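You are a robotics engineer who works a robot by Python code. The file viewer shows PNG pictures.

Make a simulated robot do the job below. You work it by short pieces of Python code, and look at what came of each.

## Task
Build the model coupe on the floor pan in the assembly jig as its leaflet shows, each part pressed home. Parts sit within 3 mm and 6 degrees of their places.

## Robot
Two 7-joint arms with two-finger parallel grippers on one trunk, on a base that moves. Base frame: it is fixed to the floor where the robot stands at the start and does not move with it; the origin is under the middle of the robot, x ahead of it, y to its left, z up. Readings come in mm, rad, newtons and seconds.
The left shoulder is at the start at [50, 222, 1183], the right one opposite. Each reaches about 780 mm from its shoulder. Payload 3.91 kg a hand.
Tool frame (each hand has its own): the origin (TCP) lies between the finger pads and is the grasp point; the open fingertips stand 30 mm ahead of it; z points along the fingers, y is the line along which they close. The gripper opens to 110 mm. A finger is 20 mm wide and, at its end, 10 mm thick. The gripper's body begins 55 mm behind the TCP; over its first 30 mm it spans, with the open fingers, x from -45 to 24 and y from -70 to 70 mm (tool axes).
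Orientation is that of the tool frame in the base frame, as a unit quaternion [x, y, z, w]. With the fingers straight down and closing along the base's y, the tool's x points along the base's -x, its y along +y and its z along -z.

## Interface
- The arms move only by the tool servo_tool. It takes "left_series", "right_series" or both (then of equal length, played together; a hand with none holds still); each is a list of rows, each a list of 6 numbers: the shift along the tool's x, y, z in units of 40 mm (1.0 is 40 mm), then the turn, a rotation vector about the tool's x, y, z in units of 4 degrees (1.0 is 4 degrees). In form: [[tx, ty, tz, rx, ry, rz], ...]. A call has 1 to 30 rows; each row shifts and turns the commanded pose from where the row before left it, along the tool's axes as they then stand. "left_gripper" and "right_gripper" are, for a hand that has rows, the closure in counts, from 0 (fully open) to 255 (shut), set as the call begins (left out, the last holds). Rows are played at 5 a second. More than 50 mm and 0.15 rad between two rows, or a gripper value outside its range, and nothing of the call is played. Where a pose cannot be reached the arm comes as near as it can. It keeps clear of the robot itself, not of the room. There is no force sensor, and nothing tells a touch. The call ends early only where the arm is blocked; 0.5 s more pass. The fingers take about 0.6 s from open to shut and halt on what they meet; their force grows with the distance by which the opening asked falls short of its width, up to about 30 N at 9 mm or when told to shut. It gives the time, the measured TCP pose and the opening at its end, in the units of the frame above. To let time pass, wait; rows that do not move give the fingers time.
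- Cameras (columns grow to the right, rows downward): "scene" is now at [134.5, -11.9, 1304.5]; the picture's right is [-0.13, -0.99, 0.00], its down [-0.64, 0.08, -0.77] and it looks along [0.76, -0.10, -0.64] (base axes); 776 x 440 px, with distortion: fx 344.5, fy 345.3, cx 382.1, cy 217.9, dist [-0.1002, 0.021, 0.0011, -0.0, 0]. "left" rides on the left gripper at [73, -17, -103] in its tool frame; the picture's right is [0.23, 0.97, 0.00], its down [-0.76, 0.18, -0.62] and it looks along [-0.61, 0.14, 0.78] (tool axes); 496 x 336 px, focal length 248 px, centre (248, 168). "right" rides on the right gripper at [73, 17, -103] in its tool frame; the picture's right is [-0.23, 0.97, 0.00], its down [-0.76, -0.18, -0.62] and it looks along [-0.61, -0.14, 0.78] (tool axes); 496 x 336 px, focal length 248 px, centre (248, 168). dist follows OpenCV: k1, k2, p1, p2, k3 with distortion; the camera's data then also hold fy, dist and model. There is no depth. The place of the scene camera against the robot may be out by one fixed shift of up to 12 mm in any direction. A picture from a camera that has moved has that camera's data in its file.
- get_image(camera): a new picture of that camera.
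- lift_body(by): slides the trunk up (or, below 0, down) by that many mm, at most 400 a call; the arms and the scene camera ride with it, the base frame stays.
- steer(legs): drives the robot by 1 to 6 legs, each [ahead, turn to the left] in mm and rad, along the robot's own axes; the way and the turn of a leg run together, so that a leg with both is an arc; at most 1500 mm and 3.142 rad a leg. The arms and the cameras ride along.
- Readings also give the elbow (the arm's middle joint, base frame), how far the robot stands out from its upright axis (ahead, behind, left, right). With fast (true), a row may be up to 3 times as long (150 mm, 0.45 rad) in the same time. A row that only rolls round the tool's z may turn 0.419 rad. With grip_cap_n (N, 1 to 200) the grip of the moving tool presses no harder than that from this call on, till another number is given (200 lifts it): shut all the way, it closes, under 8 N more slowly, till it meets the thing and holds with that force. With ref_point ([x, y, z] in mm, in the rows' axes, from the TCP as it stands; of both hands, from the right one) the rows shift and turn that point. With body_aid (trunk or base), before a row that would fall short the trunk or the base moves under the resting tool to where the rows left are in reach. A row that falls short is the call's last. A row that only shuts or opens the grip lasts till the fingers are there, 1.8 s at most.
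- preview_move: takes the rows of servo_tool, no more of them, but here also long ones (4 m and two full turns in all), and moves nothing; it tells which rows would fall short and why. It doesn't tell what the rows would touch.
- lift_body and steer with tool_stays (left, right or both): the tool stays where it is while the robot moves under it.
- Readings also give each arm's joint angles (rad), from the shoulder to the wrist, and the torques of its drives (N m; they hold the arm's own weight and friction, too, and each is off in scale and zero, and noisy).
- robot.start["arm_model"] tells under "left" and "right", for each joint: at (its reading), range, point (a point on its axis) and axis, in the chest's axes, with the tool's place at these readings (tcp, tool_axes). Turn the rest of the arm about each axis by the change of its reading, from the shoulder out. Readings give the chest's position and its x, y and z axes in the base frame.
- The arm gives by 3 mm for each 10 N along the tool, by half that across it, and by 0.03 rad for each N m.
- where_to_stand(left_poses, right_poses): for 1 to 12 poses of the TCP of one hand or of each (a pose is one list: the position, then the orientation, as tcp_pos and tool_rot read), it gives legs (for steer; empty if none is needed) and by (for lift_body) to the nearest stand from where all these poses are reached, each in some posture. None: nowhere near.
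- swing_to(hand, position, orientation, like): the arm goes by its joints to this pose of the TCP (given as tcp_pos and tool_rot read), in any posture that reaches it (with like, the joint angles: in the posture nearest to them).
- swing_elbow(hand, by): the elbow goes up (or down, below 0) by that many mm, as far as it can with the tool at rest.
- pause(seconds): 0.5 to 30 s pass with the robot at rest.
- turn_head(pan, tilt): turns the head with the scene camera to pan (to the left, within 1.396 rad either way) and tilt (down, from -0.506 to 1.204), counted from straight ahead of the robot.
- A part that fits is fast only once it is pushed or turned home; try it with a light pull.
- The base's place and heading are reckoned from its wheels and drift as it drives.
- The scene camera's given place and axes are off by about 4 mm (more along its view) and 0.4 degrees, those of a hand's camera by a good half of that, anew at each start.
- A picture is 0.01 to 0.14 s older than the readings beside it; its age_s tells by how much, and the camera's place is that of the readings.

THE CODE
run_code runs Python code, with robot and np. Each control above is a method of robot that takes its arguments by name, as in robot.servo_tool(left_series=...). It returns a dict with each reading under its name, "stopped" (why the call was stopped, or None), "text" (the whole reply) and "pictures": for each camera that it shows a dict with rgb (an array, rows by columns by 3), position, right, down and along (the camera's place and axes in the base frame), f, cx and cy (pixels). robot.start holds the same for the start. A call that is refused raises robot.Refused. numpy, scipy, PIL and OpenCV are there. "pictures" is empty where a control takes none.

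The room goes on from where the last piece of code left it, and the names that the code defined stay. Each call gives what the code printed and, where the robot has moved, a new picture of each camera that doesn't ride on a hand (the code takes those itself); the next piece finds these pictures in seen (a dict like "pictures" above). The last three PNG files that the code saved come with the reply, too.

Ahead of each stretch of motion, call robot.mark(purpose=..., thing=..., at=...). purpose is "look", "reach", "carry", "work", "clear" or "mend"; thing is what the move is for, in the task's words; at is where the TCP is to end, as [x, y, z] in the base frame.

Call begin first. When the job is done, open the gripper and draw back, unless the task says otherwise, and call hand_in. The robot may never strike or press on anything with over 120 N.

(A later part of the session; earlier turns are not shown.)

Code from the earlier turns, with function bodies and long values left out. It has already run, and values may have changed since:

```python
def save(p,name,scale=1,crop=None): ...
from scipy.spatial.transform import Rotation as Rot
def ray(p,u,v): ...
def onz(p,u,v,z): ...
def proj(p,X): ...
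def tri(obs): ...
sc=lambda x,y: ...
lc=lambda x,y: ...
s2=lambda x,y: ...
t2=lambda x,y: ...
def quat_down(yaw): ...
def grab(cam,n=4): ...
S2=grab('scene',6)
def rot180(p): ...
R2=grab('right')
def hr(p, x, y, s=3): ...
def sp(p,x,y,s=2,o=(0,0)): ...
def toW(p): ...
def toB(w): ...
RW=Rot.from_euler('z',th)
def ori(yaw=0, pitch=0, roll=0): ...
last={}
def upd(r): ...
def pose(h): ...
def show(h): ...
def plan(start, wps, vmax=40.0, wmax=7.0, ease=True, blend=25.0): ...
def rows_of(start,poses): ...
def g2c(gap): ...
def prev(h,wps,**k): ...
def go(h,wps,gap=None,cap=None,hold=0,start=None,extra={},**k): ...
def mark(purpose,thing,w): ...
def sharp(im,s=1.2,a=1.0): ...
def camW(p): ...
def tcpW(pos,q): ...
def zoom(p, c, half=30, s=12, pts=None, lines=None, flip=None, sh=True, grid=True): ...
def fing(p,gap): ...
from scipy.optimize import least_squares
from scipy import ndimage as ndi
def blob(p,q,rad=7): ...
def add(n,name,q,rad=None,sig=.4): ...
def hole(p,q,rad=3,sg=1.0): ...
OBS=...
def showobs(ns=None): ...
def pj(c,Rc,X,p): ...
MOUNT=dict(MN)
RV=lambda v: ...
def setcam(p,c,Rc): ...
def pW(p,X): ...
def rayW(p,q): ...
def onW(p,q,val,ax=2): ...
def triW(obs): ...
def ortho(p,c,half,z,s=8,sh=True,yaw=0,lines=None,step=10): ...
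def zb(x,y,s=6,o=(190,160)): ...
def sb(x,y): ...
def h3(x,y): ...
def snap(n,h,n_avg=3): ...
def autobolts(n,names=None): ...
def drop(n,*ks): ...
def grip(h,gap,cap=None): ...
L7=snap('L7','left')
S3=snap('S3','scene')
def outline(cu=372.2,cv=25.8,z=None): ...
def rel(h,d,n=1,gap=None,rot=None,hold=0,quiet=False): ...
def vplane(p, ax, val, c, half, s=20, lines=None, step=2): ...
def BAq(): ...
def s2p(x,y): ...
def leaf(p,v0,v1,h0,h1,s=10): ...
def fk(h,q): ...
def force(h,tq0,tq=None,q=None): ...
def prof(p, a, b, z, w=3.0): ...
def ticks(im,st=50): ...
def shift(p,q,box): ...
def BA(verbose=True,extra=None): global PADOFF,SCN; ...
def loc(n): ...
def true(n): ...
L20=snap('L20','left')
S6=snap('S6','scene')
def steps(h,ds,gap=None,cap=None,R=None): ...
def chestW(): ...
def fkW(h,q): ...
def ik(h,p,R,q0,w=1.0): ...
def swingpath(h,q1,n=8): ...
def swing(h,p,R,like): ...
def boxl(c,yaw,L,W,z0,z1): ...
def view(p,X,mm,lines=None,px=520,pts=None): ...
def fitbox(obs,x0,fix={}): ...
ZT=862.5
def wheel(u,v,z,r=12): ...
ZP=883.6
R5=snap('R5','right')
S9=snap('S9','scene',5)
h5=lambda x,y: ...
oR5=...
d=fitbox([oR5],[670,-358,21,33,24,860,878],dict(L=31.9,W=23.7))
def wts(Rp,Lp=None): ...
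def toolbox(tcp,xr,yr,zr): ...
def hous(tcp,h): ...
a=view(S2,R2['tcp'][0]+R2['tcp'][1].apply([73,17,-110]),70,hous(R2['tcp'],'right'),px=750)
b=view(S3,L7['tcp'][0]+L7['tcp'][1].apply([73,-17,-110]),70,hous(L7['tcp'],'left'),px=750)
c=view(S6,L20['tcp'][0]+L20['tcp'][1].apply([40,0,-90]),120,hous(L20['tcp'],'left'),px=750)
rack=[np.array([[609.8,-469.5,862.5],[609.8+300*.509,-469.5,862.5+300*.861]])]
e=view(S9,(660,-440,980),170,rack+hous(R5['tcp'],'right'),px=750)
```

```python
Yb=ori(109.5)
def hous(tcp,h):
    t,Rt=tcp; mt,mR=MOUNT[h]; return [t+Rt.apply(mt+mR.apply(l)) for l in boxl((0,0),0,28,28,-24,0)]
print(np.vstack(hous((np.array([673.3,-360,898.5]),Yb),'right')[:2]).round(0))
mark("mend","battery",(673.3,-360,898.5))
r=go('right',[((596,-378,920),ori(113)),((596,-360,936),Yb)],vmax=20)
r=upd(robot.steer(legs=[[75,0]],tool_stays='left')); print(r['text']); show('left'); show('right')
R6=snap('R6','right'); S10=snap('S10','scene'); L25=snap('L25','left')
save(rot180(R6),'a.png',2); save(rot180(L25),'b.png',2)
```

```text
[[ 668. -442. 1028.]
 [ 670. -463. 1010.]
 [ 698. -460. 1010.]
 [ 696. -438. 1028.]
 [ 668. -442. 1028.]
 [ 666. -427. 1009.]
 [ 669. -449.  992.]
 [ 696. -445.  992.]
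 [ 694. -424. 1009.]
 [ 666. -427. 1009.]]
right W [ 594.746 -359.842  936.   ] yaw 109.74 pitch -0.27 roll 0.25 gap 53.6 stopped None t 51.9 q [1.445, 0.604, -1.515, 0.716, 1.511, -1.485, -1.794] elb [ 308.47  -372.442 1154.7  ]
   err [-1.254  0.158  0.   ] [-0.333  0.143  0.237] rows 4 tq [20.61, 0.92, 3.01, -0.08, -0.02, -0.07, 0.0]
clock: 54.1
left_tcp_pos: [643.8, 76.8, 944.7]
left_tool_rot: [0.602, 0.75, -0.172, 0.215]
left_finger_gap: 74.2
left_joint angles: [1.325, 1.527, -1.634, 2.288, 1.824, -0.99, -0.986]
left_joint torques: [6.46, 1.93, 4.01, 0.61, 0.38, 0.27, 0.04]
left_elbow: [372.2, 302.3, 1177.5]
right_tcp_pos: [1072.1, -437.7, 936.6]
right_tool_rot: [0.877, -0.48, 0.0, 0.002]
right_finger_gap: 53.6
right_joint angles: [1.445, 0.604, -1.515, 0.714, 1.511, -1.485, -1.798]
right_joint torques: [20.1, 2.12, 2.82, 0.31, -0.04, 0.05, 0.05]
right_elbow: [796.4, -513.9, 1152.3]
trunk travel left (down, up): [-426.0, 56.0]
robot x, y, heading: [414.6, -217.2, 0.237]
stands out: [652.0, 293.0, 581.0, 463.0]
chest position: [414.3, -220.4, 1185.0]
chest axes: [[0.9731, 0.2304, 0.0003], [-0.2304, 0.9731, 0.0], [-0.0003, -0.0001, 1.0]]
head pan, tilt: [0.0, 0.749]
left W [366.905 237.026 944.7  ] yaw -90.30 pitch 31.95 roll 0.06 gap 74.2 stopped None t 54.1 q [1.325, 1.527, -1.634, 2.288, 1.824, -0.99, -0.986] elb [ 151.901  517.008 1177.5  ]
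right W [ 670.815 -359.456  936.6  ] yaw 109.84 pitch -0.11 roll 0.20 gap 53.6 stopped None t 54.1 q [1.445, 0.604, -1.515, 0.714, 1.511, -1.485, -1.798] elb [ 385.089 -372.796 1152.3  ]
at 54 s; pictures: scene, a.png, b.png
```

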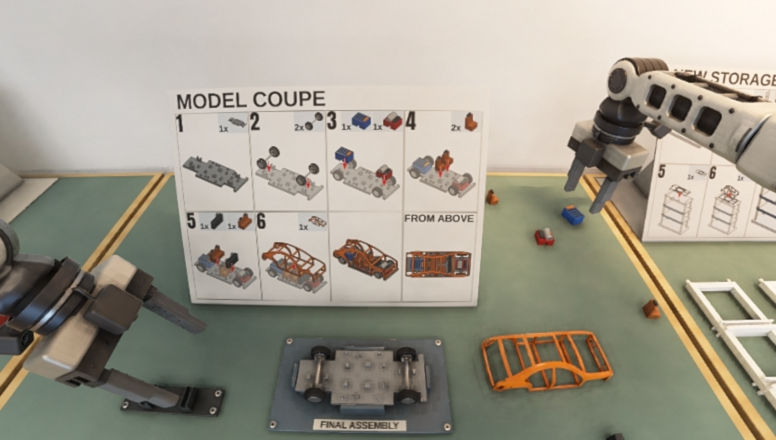

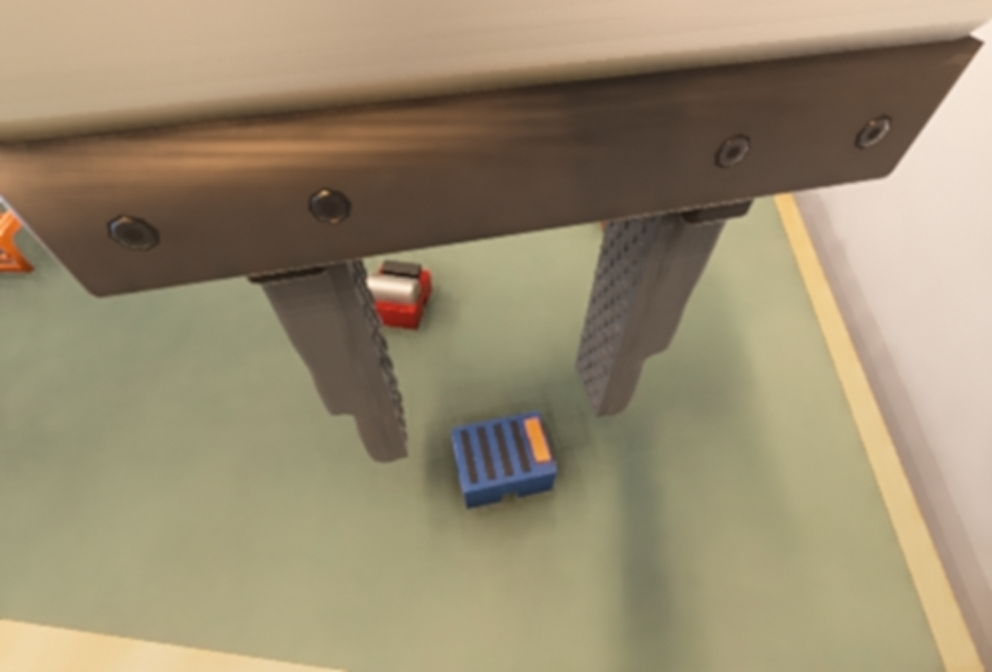

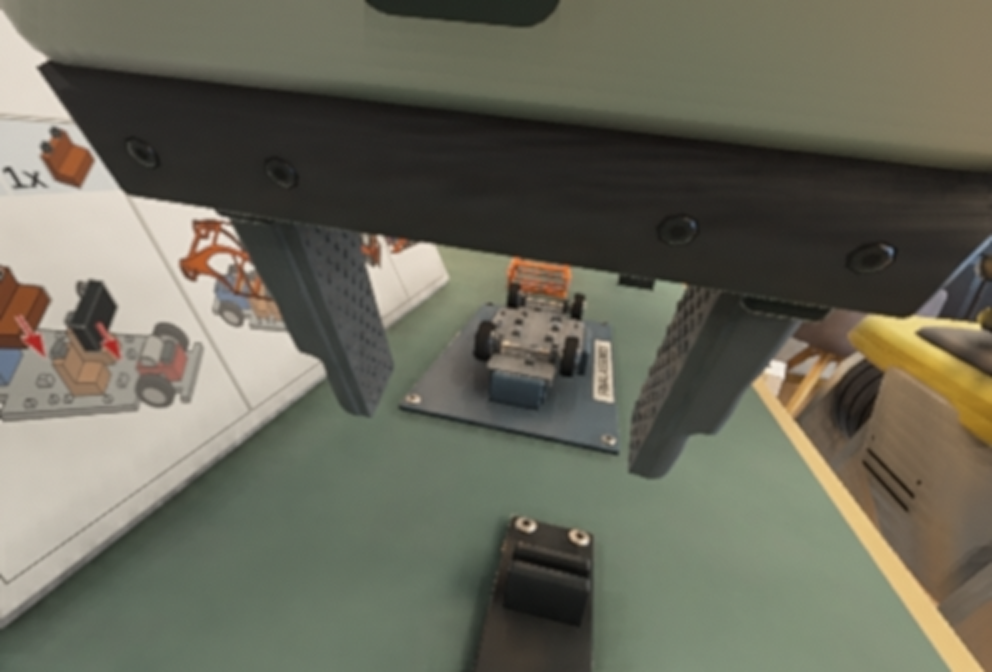

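```python
autobolts('S10',['jBL','jFL','jFR','jBR','rBR','rFR','rFL']); loc('S10')
def edgefit(p,lines_fn,x0,sig,w=2.0,iters=3,chan=None,verbose=True):
    # fit pose params so that the model's edges lie on picture gradients
    im=p['rgb'].astype(float); im=np.stack([ndi.gaussian_filter(im[...,i],.5) for i in range(3)],-1)
    x=np.array(x0,float); ss=np.arange(-w,w+.01,.1)
    for it in range(iters):
        M=[]
        for i,(a,b) in enumerate(lines_fn(x)):
            n=max(int(np.linalg.norm(np.diff(pW(p,[a,b]),axis=0))/6),1)
            for j in range(n):
                t0=.12+.76*j/n; t1=.12+.76*(j+1)/n; q=pW(p,a+np.linspace(t0,t1,6)[:,None]*(b-a)); d=q[-1]-q[0]; d/=np.linalg.norm(d); nn=np.array([-d[1],d[0]])
                Q=q[:,None]+ss[None,:,None]*nn
                v=np.stack([ndi.map_coordinates(im[...,c],[Q[...,1],Q[...,0]],order=1).mean(0) for c in range(3)],-1)
                v=ndi.gaussian_filter1d(v,4,axis=0,mode='nearest'); g=np.linalg.norm(np.gradient(v,axis=0),axis=1); k=g.argmax()
                if k in(0,len(ss)-1) or g[k]<.4: continue
                ww=np.clip(g-g[k]*.7,0,None); lab,_=ndi.label(ww>0); ww*=lab==lab[k]
                M.append((i,(t0+t1)/2,q.mean(0)+nn*(ww@ss/ww.sum()),nn))
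        def res(y):
            L=lines_fn(y); P=pW(p,np.array([L[i][0]+t*(L[i][1]-L[i][0]) for i,t,q,nn in M]))
            return np.concatenate([np.array([(a-m[2])@m[3] for a,m in zip(P,M)])/.3,(y-x0)/sig])
        s=least_squares(res,x,loss='soft_l1'); x=s.x
    if verbose: print('fit',x.round(2),'n',len(M),'rms px %.2f'%(np.sqrt(np.mean(s.fun[:len(M)]**2))*.3))
    return x
def boxedges(c,yaw,L,W,z0,z1,cam):
    R=Rot.from_euler('z',yaw,degrees=True); o=np.array([c[0],c[1],0.]); cl=R.inv().apply(cam-o)
    vis={(0,1):cl[0]>L/2,(0,-1):cl[0]<-L/2,(1,1):cl[1]>W/2,(1,-1):cl[1]<-W/2}
    P=lambda a,b,z:o+R.apply([a*L/2,b*W/2,z]); E=[]
    for s in(1,-1):
        E+=[(P(s,1,z1),P(s,-1,z1)),(P(1,s,z1),P(-1,s,z1))]
    for s in(1,-1):
        if vis[0,s]: E.append((P(s,1,z0),P(s,-1,z0)))
        if vis[1,s]: E.append((P(1,s,z0),P(-1,s,z0)))
    return E
x=edgefit(R6,lambda x:boxedges(x[:2],x[2],31.9,23.7,x[3],x[3]+16,R6['W'][0])[:5],[673.3,-360,19.5,ZT],np.array([3,3,3,.5]),w=3)
save(view(R6,(673,-360,872),30,boxl(x[:2],x[2],31.9,23.7,x[3],x[3]+16),px=800),'a.png'); xb=x
```

```text
jBL [-0.32 -0.86]; jFL [-0.52 -0.99]; jFR [-0.19 -1.03]; jBR [-0.22 -0.89]; rBR [-0.56 -0.93]; rFR [-0.72 -0.88]; rFL [-0.59 -0.81]; 
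S10 dpose [-0.65 -0.38 -1.37  0.    0.01  0.02] res [-0.1 -0.   0.   0.1 -0.   0.1 -0.  -0.1  0.   0.   0.2 -0.  -0.1 -0.1] 
fit [ 672.11 -360.02   19.17  862.69] n 29 rms px 0.71
at 54 s; pictures: a.png
```

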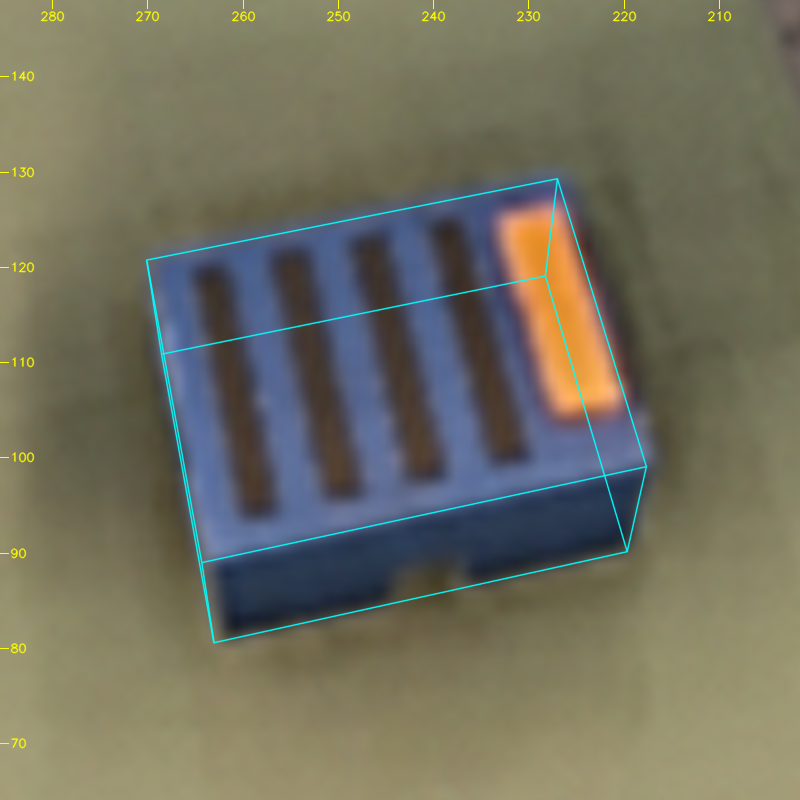

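```python
Yb=ori(109.2)
mark("reach","battery",(672.6,-359.8,898.5))
r=go('right',[((672.6,-359.8,918),Yb),((672.6,-359.8,898.5),Yb)],vmax=14,start=R6['tcp'])
R7=snap('R7','right')
B=boxl((672.6,-359.8),19.2,31.9,23.7,ZT,ZT+16)
save(view(R7,(672.6,-359.8,875),40,B+fing(R7,53.6+2*PADOFF),px=900),'a.png')
```

```text
right W [ 673.354 -359.109  897.7  ] yaw 109.33 pitch -0.11 roll 0.20 gap 53.6 stopped None t 55.4 q [1.375, 0.559, -1.504, 0.627, 1.501, -1.419, -1.829] elb [ 389.853 -362.187 1134.   ]
   err [ 0.754  0.691 -0.8  ] [-0.171  0.153  0.125] rows 5 tq [20.04, 2.34, 2.56, 0.32, -0.09, 0.07, 0.07]
at 55 s; pictures: scene, a.png
```

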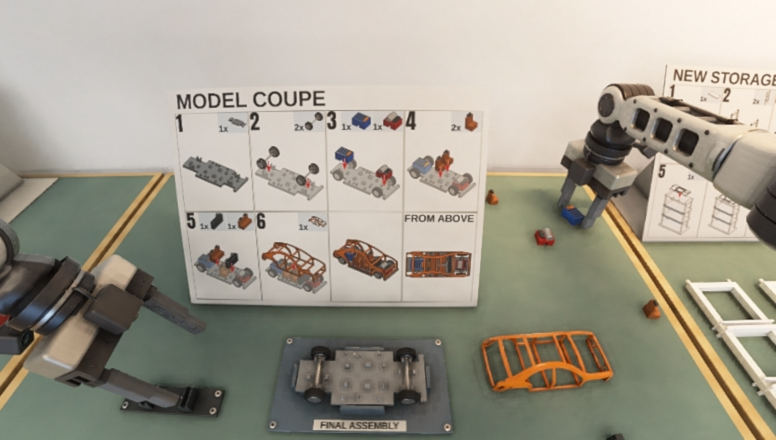

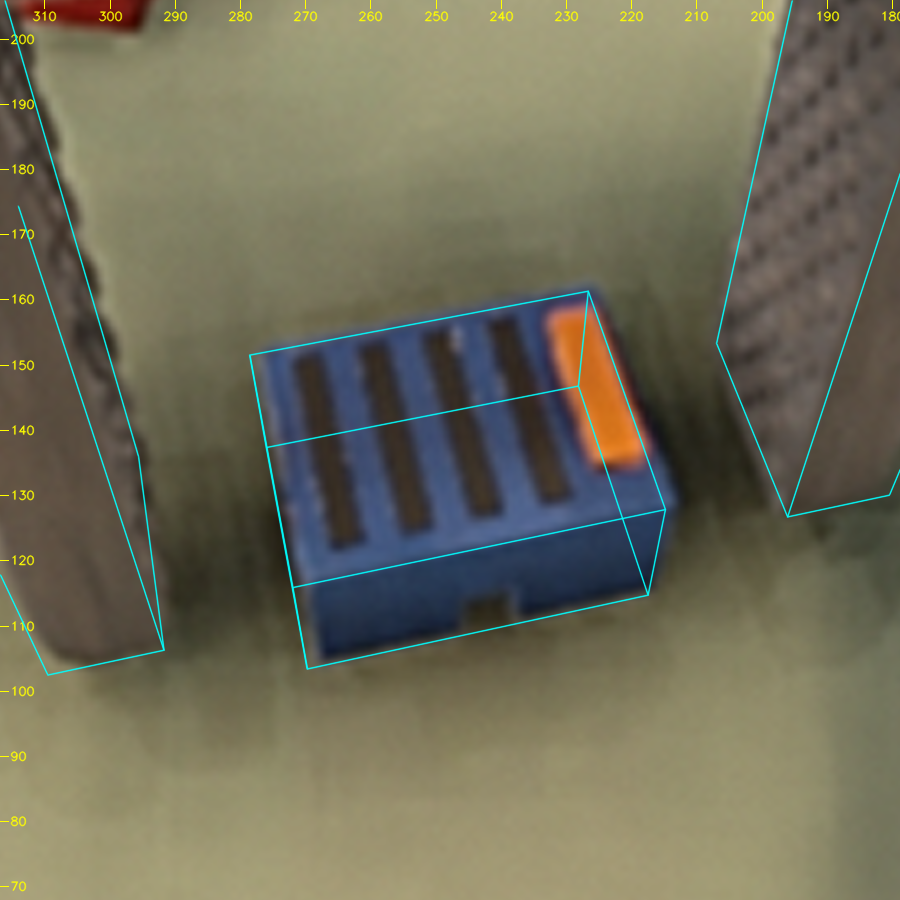

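```python
grip('right',0,28)
R8=snap('R8','right')
t,Rt=R8['tcp']
def inhand_edges(p,x,dims,sel=None):
    # x: tool-frame x,y, yaw(deg), z of base ; part x axis along tool -y rotated by yaw
    t,Rt=p['tcp']; L,W,H=dims; Rp=Rt*Rot.from_matrix([[0,-1,0],[-1,0,0],[0,0,-1]])*Rot.from_euler('z',x[2],degrees=True); o=t+Rt.apply([x[0],x[1],x[3]])
    return o,Rp
def part_lines(o,Rp,lines): return [o+Rp.apply(l) for l in lines]
BAT=boxl((0,0),0,31.9,23.7,0,16)
def bat_edges(x,p):
    o,Rp=inhand_edges(p,x,(31.9,23.7,16)); P=lambda a,b,z:o+Rp.apply([a,b,z])
    return [(P(-16,11.85,16),P(16,11.85,16)),(P(-16,-11.85,16),P(16,-11.85,16)),(P(-16,-11.85,0),P(-3,-11.85,0)),(P(3,-11.85,0),P(16,-11.85,0))]
xh=edgefit(R8,lambda x:bat_edges(x,R8),[0,0,0,t[2]-ZT],np.array([2,.01,2,.01]))
save(view(R8,t+Rt.apply([0,0,25]),28,part_lines(*inhand_edges(R8,xh,(0,0,0)),BAT),px=900),'a.png')
```

```text
right W [ 673.332 -359.206  897.7  ] yaw 109.33 pitch -0.11 roll 0.20 gap 30.8 stopped None t 56.4 q [1.375, 0.559, -1.504, 0.628, 1.501, -1.419, -1.829] elb [ 389.853 -362.187 1134.   ]
fit [ 0.04 -0.    0.22 35.2 ] n 23 rms px 0.25
at 56 s; pictures: scene, a.png
```

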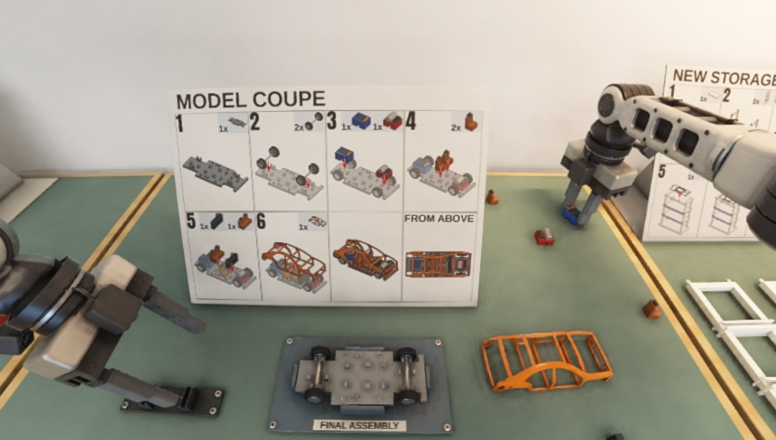

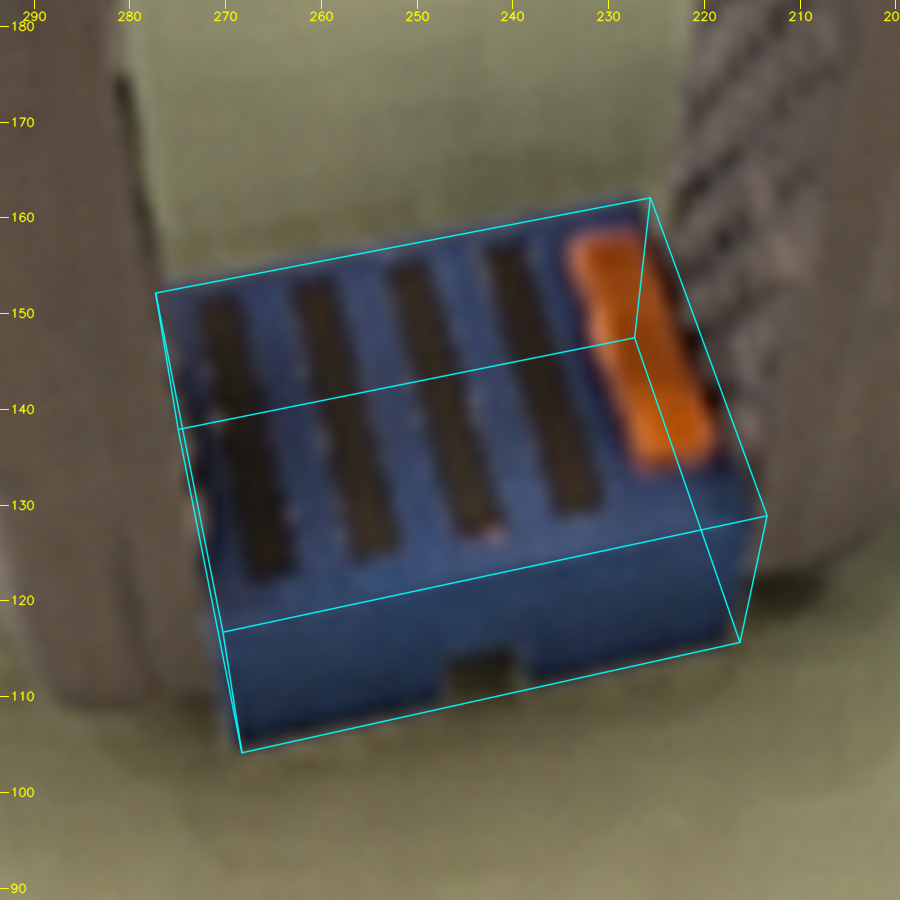

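```python
xh[1]=0.6
Y0=ori(0)
mark("carry","battery",(372.3,76.3,919))
wp=[((670,-358,935),Yb),((620,-335,975),ori(98)),((450,-255,985),ori(55)),((385,-90,980),ori(18)),((372.3,60,965),ori(1)),((372.3,76.3,940),Y0)]
pv=prev('right',wp,wmax=8); print(pv)
if 'every row' in pv:
    r=go('right',wp,wmax=8)
    R9=snap('R9','right'); S11=snap('S11','scene'); L26=snap('L26','left')
    save(rot180(R9),'a.png',3); save(zoom(L26,(235,175),(50,40),10),'b.png')
```

```text
every row is in reach
right W [371.652  78.449 941.6  ] yaw 0.19 pitch 0.03 roll 0.23 gap 30.8 stopped None t 60.6 q [1.388, 0.024, -1.588, 1.826, 1.389, -1.593, 1.808] elb [ 421.666 -206.979 1128.2  ]
   err [-0.648  2.149  1.6  ] [ 0.228 -0.025  0.194] rows 19 tq [13.56, -0.34, 4.25, 0.5, -0.09, 0.1, -0.04]
at 61 s; pictures: scene, a.png, b.png
```

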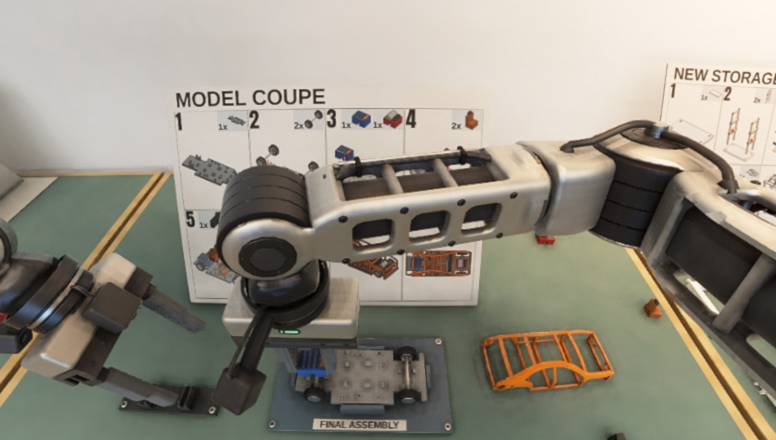

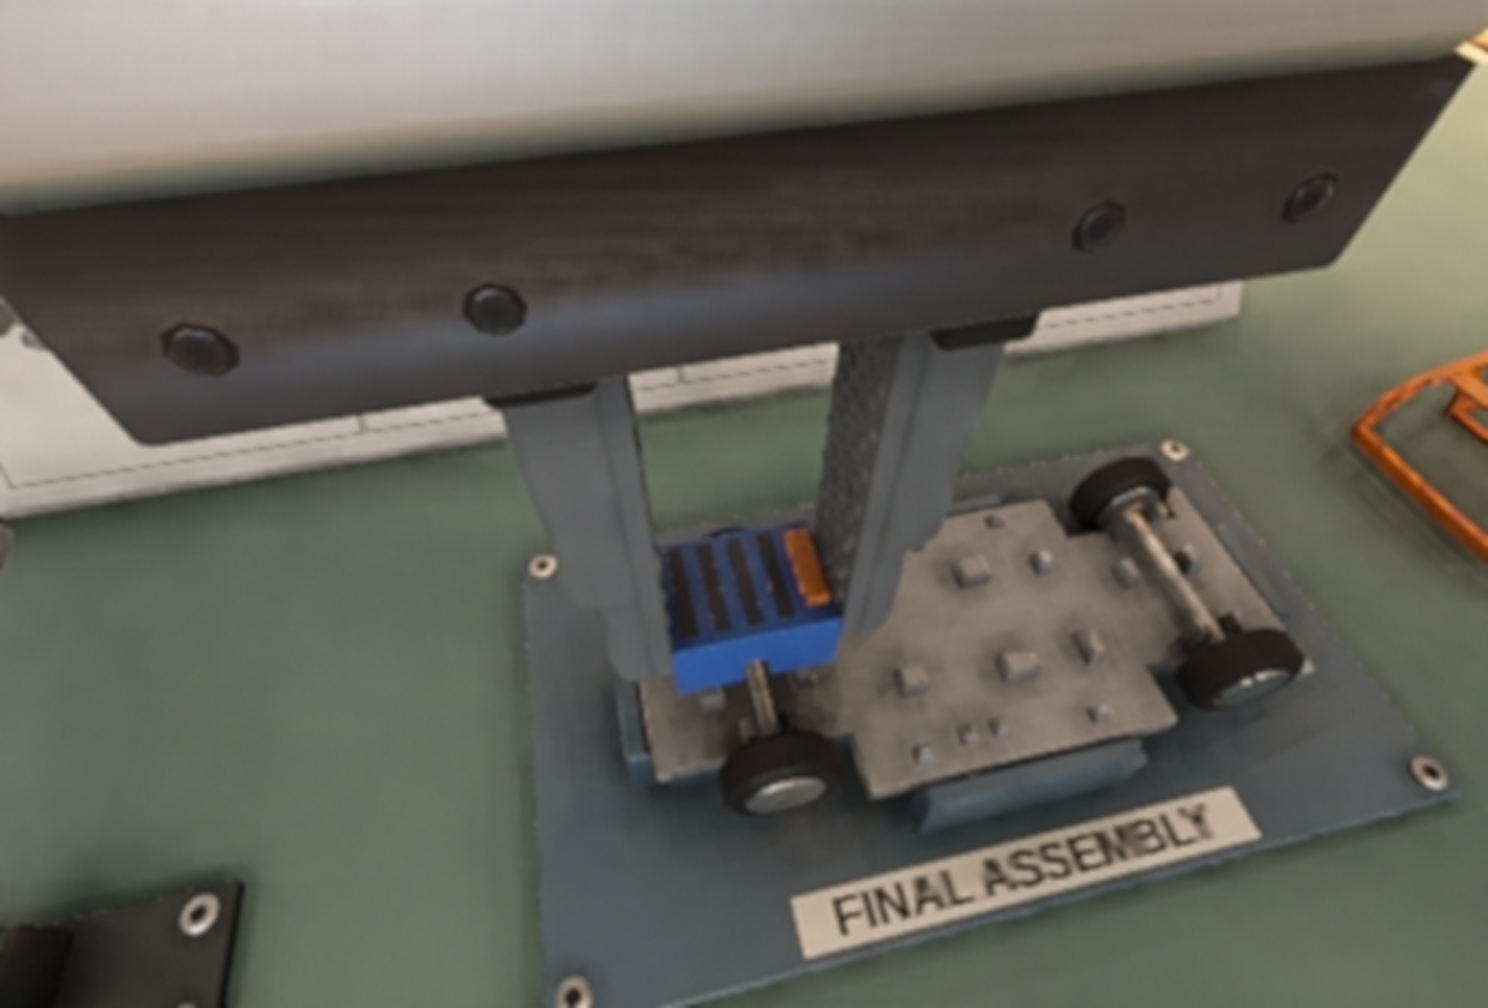

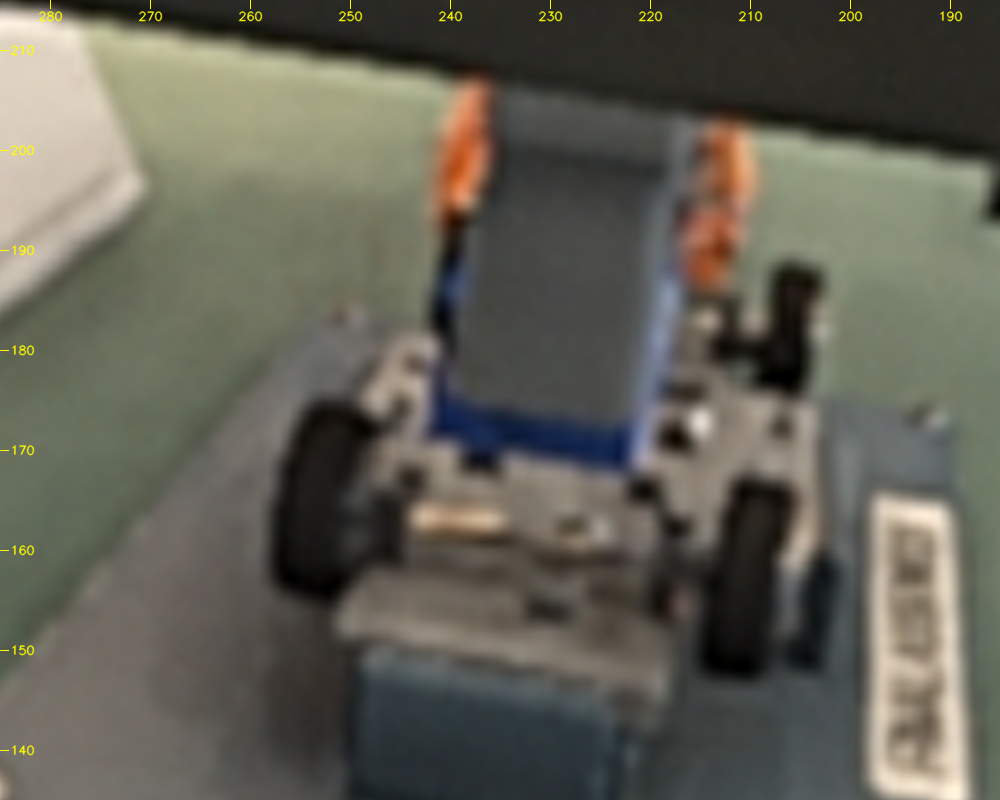

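```python
autobolts('R9',['jBL','jFL','jFR','jBR','rBR']); autobolts('S11',['jFL','jFR','jBR','rFR'])
OBS[:]=[(a,b,c,.2) for a,b,c,d in OBS if a not in('S6','S7','S8','S9','L19','L17','L14','L10','L5','S11')]
BA(); print(R9['true'][0])
PAN=np.array([372.3,25.7,-0.1])
def panW(x,P):  # P rows (b,a,z)
    return np.array([x[0],x[1],ZP])+Rot.from_euler('z',x[2],degrees=True).apply(np.array(P,float))
PE={'rear':((-18.8,76.3),(18.8,76.3)),'rearF':((18.8,76.3),(18.8,64)),'rearN':((-18.8,76.3),(-18.8,64)),'archF':((18.8,33.1),(32.2,33.1)),'archN':((-18.8,33.1),(-32.2,33.1)),
'sillF':((32.2,33.1),(32.2,-38.4)),'sillN':((-32.2,33.1),(-32.2,-38.4)),'frF':((32.2,-38.4),(18.8,-38.4)),'frN':((-32.2,-38.4),(-18.8,-38.4)),'front':((-28.5,-76.3),(28.5,-76.3)),'sillF2':((32.2,-10),(32.2,-38.4)),'sillF1':((32.2,33.1),(32.2,10))}
def panlines(x):
    h=[(18.8,76.3),(18.8,33.1),(32.2,33.1),(32.2,-38.4),(18.8,-38.4),(18.8,-70.3),(28.5,-70.3),(28.5,-76.3)]
    P=[(b,a,0) for b,a in h]+[(-b,a,0) for b,a in h[::-1]]; return panW(x,P+P[:1])
def panfit(p,keys,x0=None,w=2.):
    return edgefit(p,lambda x:[tuple(panW(x,[PE[k][0]+(0,),PE[k][1]+(0,)])) for k in keys],PAN if x0 is None else x0,np.array([2,2,1.]),w=w)
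x=panfit(R9,['rear','archN','sillN','frN','frF','sillF2','front']); PAN=x
tb=R9['true']; R9['tcp']=tb
xh2=edgefit(R9,lambda x:bat_edges(x,R9),xh,np.array([2,.01,2,.01]))
o,Rp=inhand_edges(R9,xh2,(0,0,0)); print('battery base',o,Rp.as_euler('ZYX',degrees=True),'target',panW(PAN,[0,51.3,0]))
save(ortho(R9,(372.3,25.7),(42,85),ZP,9,lines=[panlines(PAN)]),'a.png')
save(view(R9,o,32,part_lines(o,Rp,BAT)+[(l,(255,0,0)) for l in boxl(panW(PAN,[0,51.3,0]),-90,31.9,23.7,ZP,ZP)[:1]],px=900),'b.png')
```

```text
jBL [ 0.66 -0.53]; jFR [-1.05 -1.96]; jBR [-0.85 -0.49]; rBR [ 1.75 -1.31]; 
jFL [-0.6 -1. ]; jFR [-0.1  -1.06]; jBR [-0.22 -0.93]; rFR [-0.64 -0.85]; 
cost 22.1 mountL [ 1.02  1.59 -1.07  0.11  0.11 -0.03] mountR [ 0.35  0.85  1.37  0.41 -0.04 -0.04] pad 1.83 scene [ 0.42  0.36 -1.76 -0.53  0.28  0.13]
   L18 dpose [-0.15  1.15 -0.28 -0.01  0.03  0.03]
   L2 dpose [-0.01 -0.15  0.23  0.02  0.01  0.02]
   L3 dpose [ 0.33  0.25  0.31  0.05  0.01 -0.05]
   L4 dpose [ 0.1   0.1   0.3  -0.03 -0.05 -0.01]
   L7 dpose [-0.37 -0.6  -0.05  0.01 -0.02  0.02]
   R2 dpose [ 0.28 -0.19  0.02 -0.04 -0.05  0.05]
   R3 dpose [ 0.28  0.07  0.01 -0.02 -0.04  0.04]
   R9 dpose [ 0.69 -0.7  -0.   -0.02 -0.07 -0.12]
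   S10 dpose [ 0.12  0.19 -0.87 -0.07  0.05 -0.01]
   S2 dpose [ 0.18  0.12 -0.37 -0.05  0.02  0.03]
   S5 dpose [ 0.09  0.03 -0.4  -0.01  0.01  0.03]
  big R9 {'jBL': (0.0, -0.0), 'jFR': (-0.5, -0.1), 'jBR': (-0.2, -0.0), 'rBR': (0.2, -0.2)}
{'jBL': [424.4, 125.0, 867.69], 'jBR': [424.09, -73.76, 867.69], 'jFL': [320.26, 125.37, 867.69], 'jFR': [319.85, -73.7, 867.74], 'rBL': [353.18, 313.53, 867.7], 'rBR': [352.5, 200.36, 867.74], 'rFL': [332.9, 313.16, 867.67], 'rFR': [332.5, 200.47, 867.72]}
[372.346  77.751 941.6  ]
fit [372.06  25.84  -0.3 ] n 47 rms px 0.34
fit [-0.6   0.6  -0.39 35.2 ] n 23 rms px 0.84
battery base [373.01   78.468 906.403] [-90.08    0.184   0.103] target [372.331  77.139 883.6  ]
at 61 s; pictures: a.png, b.png
```

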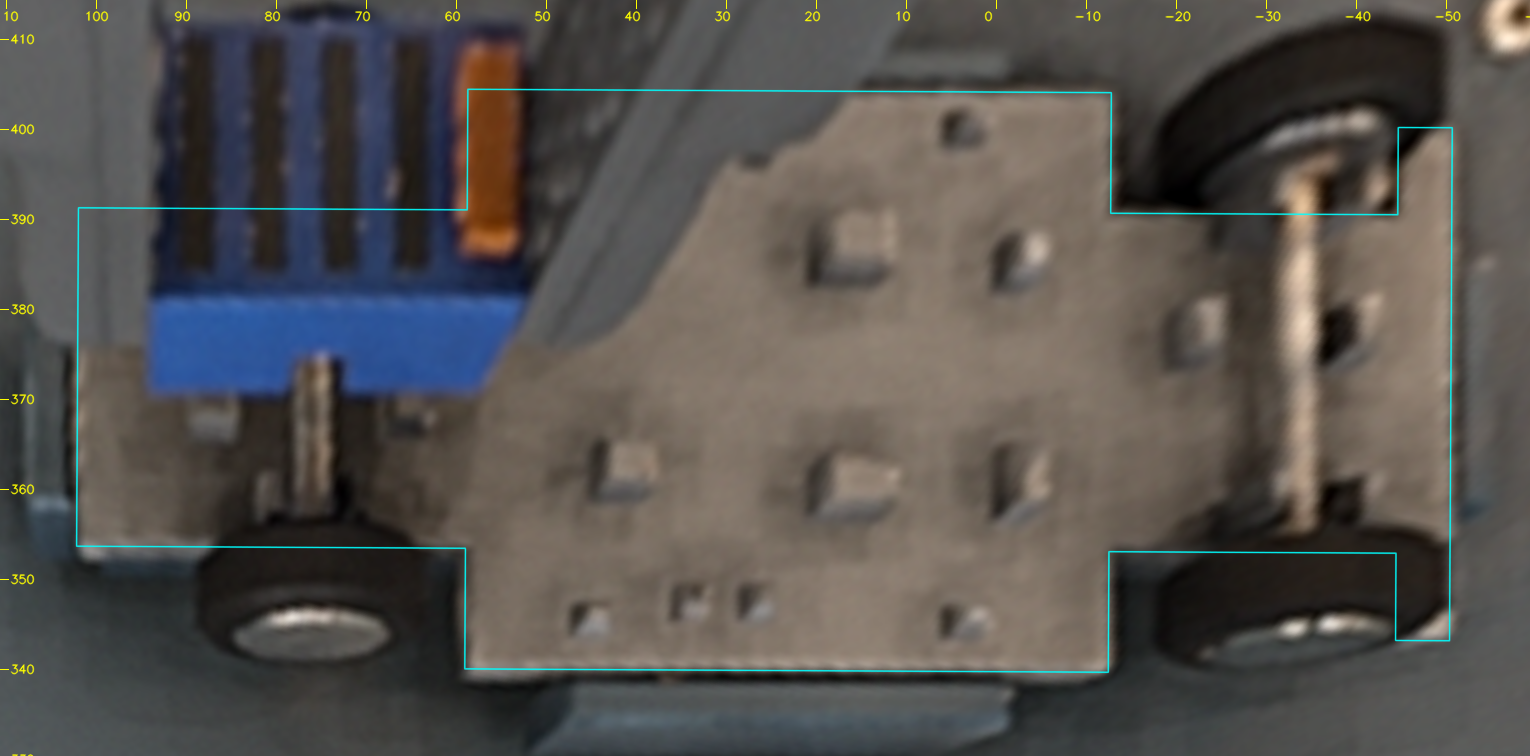

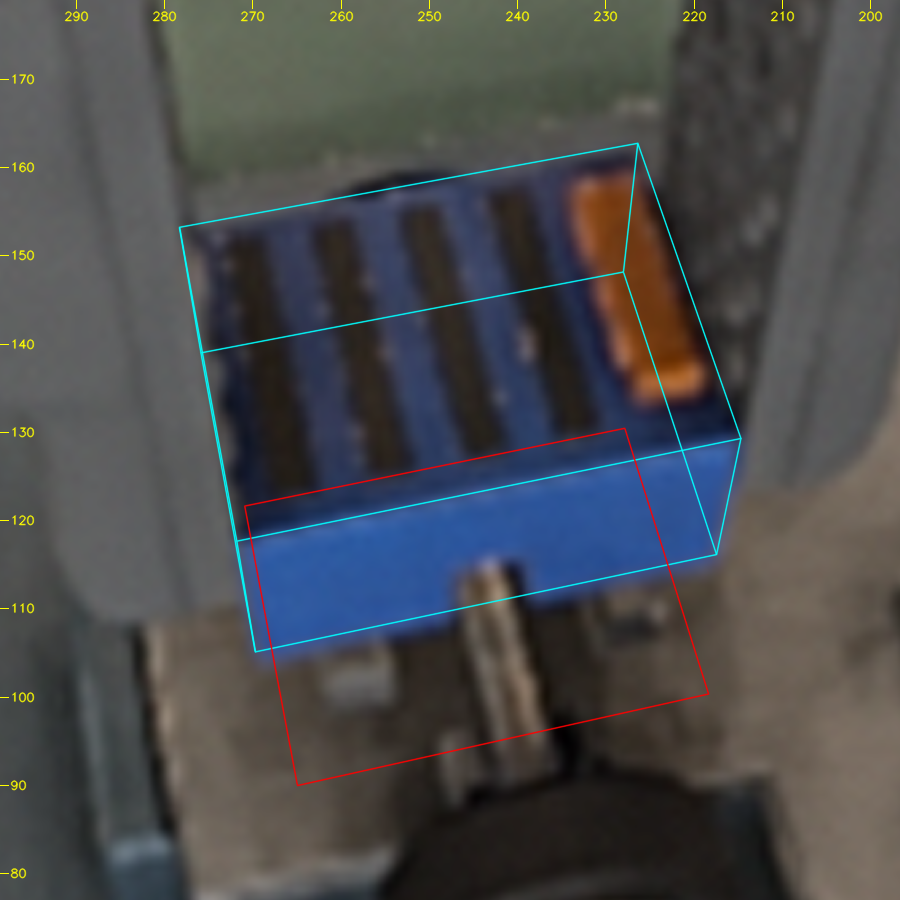

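```python
def resnap(p):
    t,Rt=p['tcp']; setcam(p,t+Rt.apply(MOUNT[p['cam']][0]),Rt*MOUNT[p['cam']][1])
resnap(R8); xh=edgefit(R8,lambda x:bat_edges(x,R8),xh,np.array([2,.01,2,.01])); xh[1]=0.45
steps('right',[[0,-.8,-6,0,0,-.3],[0,-.4,-5,0,0,-.3],[0,0,-3]],R=Y0)
R10=snap('R10','right'); L27=snap('L27','left'); free=last['right_joint torques']
autobolts('R10',['jBL','jFR','jBR','rBR']); loc('R10'); R10['tcp']=R10['true']
PAN=panfit(R10,['rear','archN','sillN','frN','frF','sillF2','front'])
o,Rp=inhand_edges(R10,xh,(0,0,0)); print('battery base',o,Rp.as_euler('ZYX',degrees=True),'target',panW(PAN,[0,51.3,0]))
save(np.hstack([view(R10,o,32,part_lines(o,Rp,BAT)+[(l,(255,0,0)) for l in boxl(panW(PAN,[0,51.3,0]),-90+PAN[2],31.9,23.7,ZP,ZP)[:1]]+[panlines(PAN)],px=800),zoom(L27,(232,165),(25,25),16)]),'b.png')
```

```text
fit [ 0.04  0.6   0.42 35.2 ] n 23 rms px 0.25
right W [373.147  75.547 925.8  ] yaw -0.96 pitch 0.01 roll 0.11 gap 30.8 stopped None t 61.7 q [1.361, 0.035, -1.614, 1.824, 1.356, -1.573, 1.819] elb [ 418.883 -208.399 1121.2  ]
   asked [  0.   -1.2 -14. ] moved [  1.5  -2.9 -15.8] tq [14.06, -1.68, 4.69, 0.75, -0.06, -0.05, 0.03]
jBL [-0.43 -0.09]; jBR [-0.01 -1.  ]; rBR [-0.44  0.74]; 
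R10 dpose [-0.09  0.18  0.49  0.11 -0.04 -0.16] res [ 0.   0.  -0.   0.1 -0.  -0.1] [373.05  75.73 926.29]
fit [372.15  26.05  -0.54] n 49 rms px 0.41
battery base [373.078  76.168 891.093] [-90.344  -0.018   0.086] target [372.632  77.343 883.6  ]
at 62 s; pictures: scene, b.png
```

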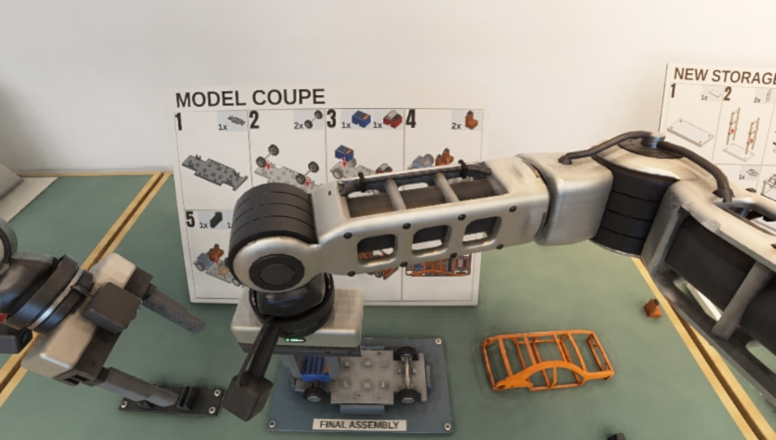

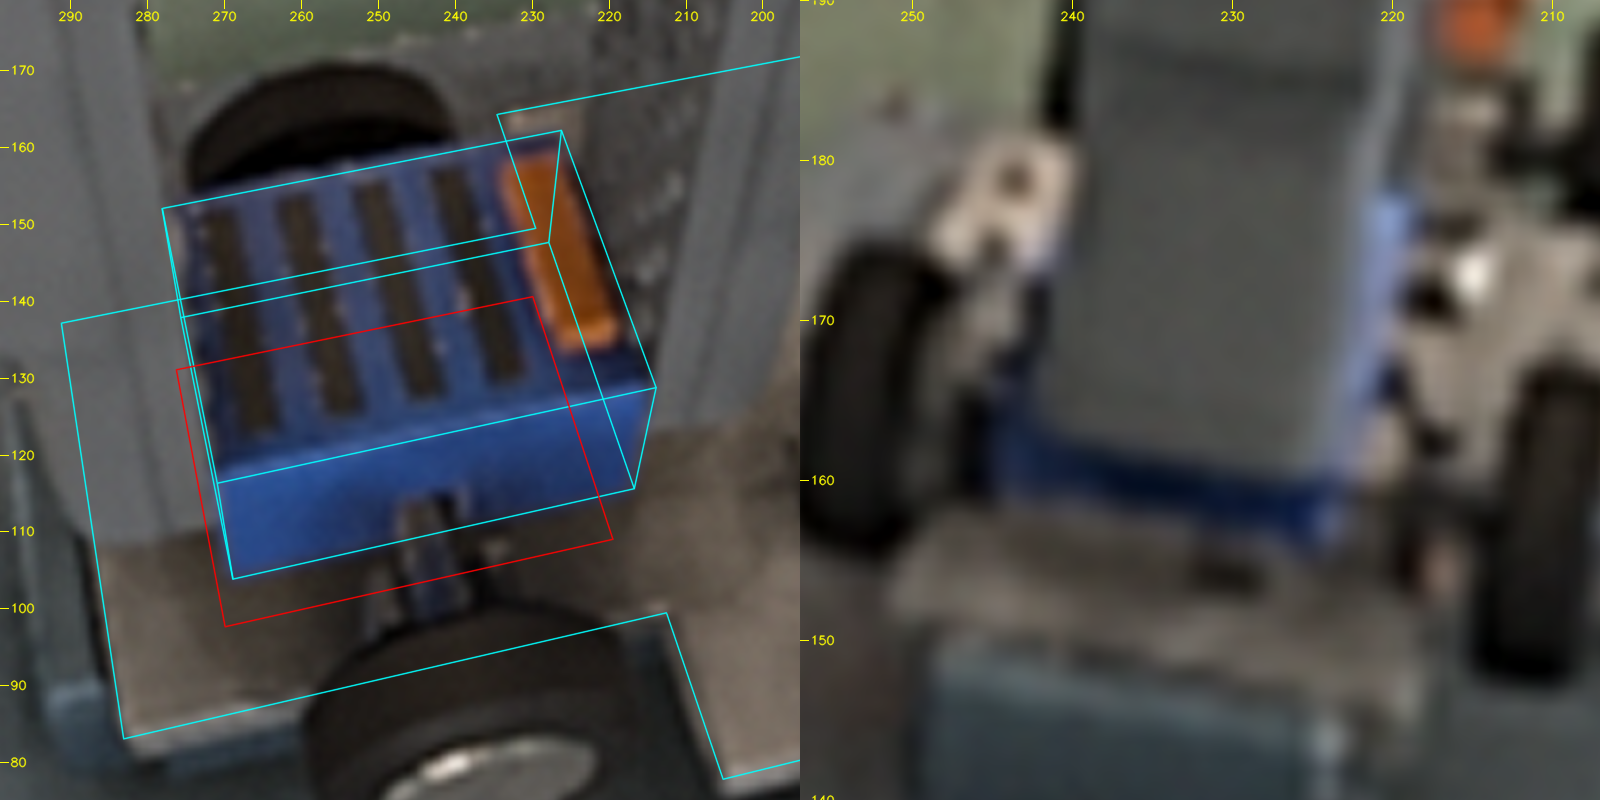

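```python
def check(n,bolts,keys,xh,model,tgt,fp=None,mm=32,px=800):
    global PAN
    p=snap(n,'right'); 
    if bolts: autobolts(n,bolts); loc(n); p['tcp']=p['true']
    PAN=panfit(p,keys)
    o,Rp=inhand_edges(p,xh,(0,0,0)); T=panW(PAN,tgt); e=Rp.as_euler('ZYX',degrees=True)
    print('part base',o.round(2),e.round(2),'target',T.round(2),'NEED',(T-o).round(2),'dyaw %.2f'%(-90+PAN[2]-e[0]))
    L=part_lines(o,Rp,model)+[panlines(PAN)]
    if fp: L+=[(boxl(T,-90+PAN[2],*fp,ZP,ZP)[0],(255,0,0))]
    return p,view(p,o+[0,0,5],mm,L,px=px),T-o
steps('right',[[-.4,.9,-1],[0,0,-1.5]],R=Y0)
R11,im,need=check('R11',['jBL','jBR','rBR'],['rear','archN','sillN','frN','frF','sillF2','front'],xh,BAT,[0,51.3,0],(31.9,23.7))
print(force('right',free)); save(im,'a.png')
```

```text
right W [372.881  76.633 924.6  ] yaw -0.96 pitch -0.00 roll 0.00 gap 30.8 stopped None t 62.2 q [1.36, 0.03, -1.614, 1.817, 1.354, -1.571, 1.817] elb [ 419.601 -207.947 1115.3  ]
   asked [-0.4  0.9 -2.5] moved [-0.3  1.1 -1.2] tq [12.9, -1.52, 3.89, 0.38, -0.04, 0.1, -0.04]
jBL [-1.05 -1.02]; jBR [-0.38 -1.82]; rBR [-1.51 -0.14]; 
R11 dpose [ 0.37  0.47  1.06  0.1  -0.07 -0.18] res [ 0.   0.1 -0.   0.1  0.  -0.1] [373.25  77.1  925.66]
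fit [372.17  25.92  -0.38] n 48 rms px 0.37
part base [373.27  77.52 890.46] [-90.34  -0.06   0.08] target [372.51  77.22 883.6 ] NEED [-0.76 -0.3  -6.86] dyaw -0.04
(array([-0. , -0.7,  3.8]), array([-0.22,  0.14,  0.17, -0.13,  0.06,  0.  , -0.07]))
at 62 s; pictures: scene, a.png
```

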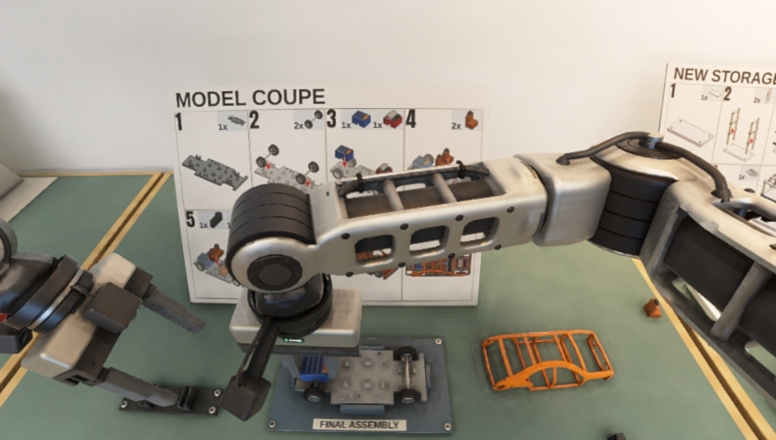

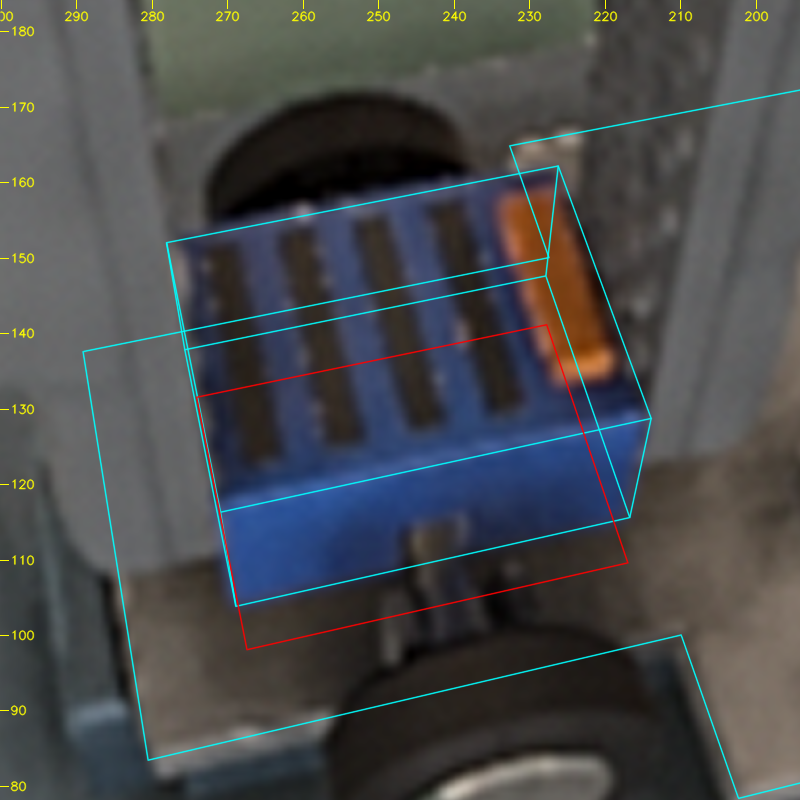

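```python
steps('right',[[-.6,-.4,0],[0,0,-2]],R=Y0)
R12,im,need=check('R12',['jBL','jBR','rBR'],['rear','archN','sillN','frN','frF','sillF2','front'],xh,BAT,[0,51.3,0],(31.9,23.7))
L28=snap('L28','left')
print(force('right',free)); save(np.hstack([im,zoom(L28,(232,165),(25,25),16)]),'a.png')
```

```text
right W [371.861  76.659 921.6  ] yaw -0.96 pitch -0.11 roll 0.01 gap 30.8 stopped None t 62.9 q [1.354, 0.03, -1.621, 1.819, 1.347, -1.567, 1.82] elb [ 419.14  -206.817 1116.4  ]
   asked [-0.6 -0.4 -2. ] moved [-1.  0. -3.] tq [13.8, -1.68, 4.43, 0.71, -0.07, 0.08, 0.03]
jBL [-0.76 -0.31]; jBR [ 0.05 -1.18]; rBR [-0.98  0.65]; 
R12 dpose [-0.09  0.36  0.72  0.12 -0.06 -0.14] res [ 0.1  0.  -0.   0.1 -0.  -0.1] [371.77  77.02 922.32]
fit [372.31  26.11  -0.52] n 48 rms px 0.42
part base [371.74  77.42 887.11] [-90.38  -0.08   0.01] target [372.78  77.41 883.6 ] NEED [ 1.04 -0.01 -3.51] dyaw -0.14
(array([-0. , -0.6,  1.3]), array([ 0.05,  0.09, -0.01,  0.04,  0.02,  0.01, -0.  ]))
at 63 s; pictures: scene, a.png
```

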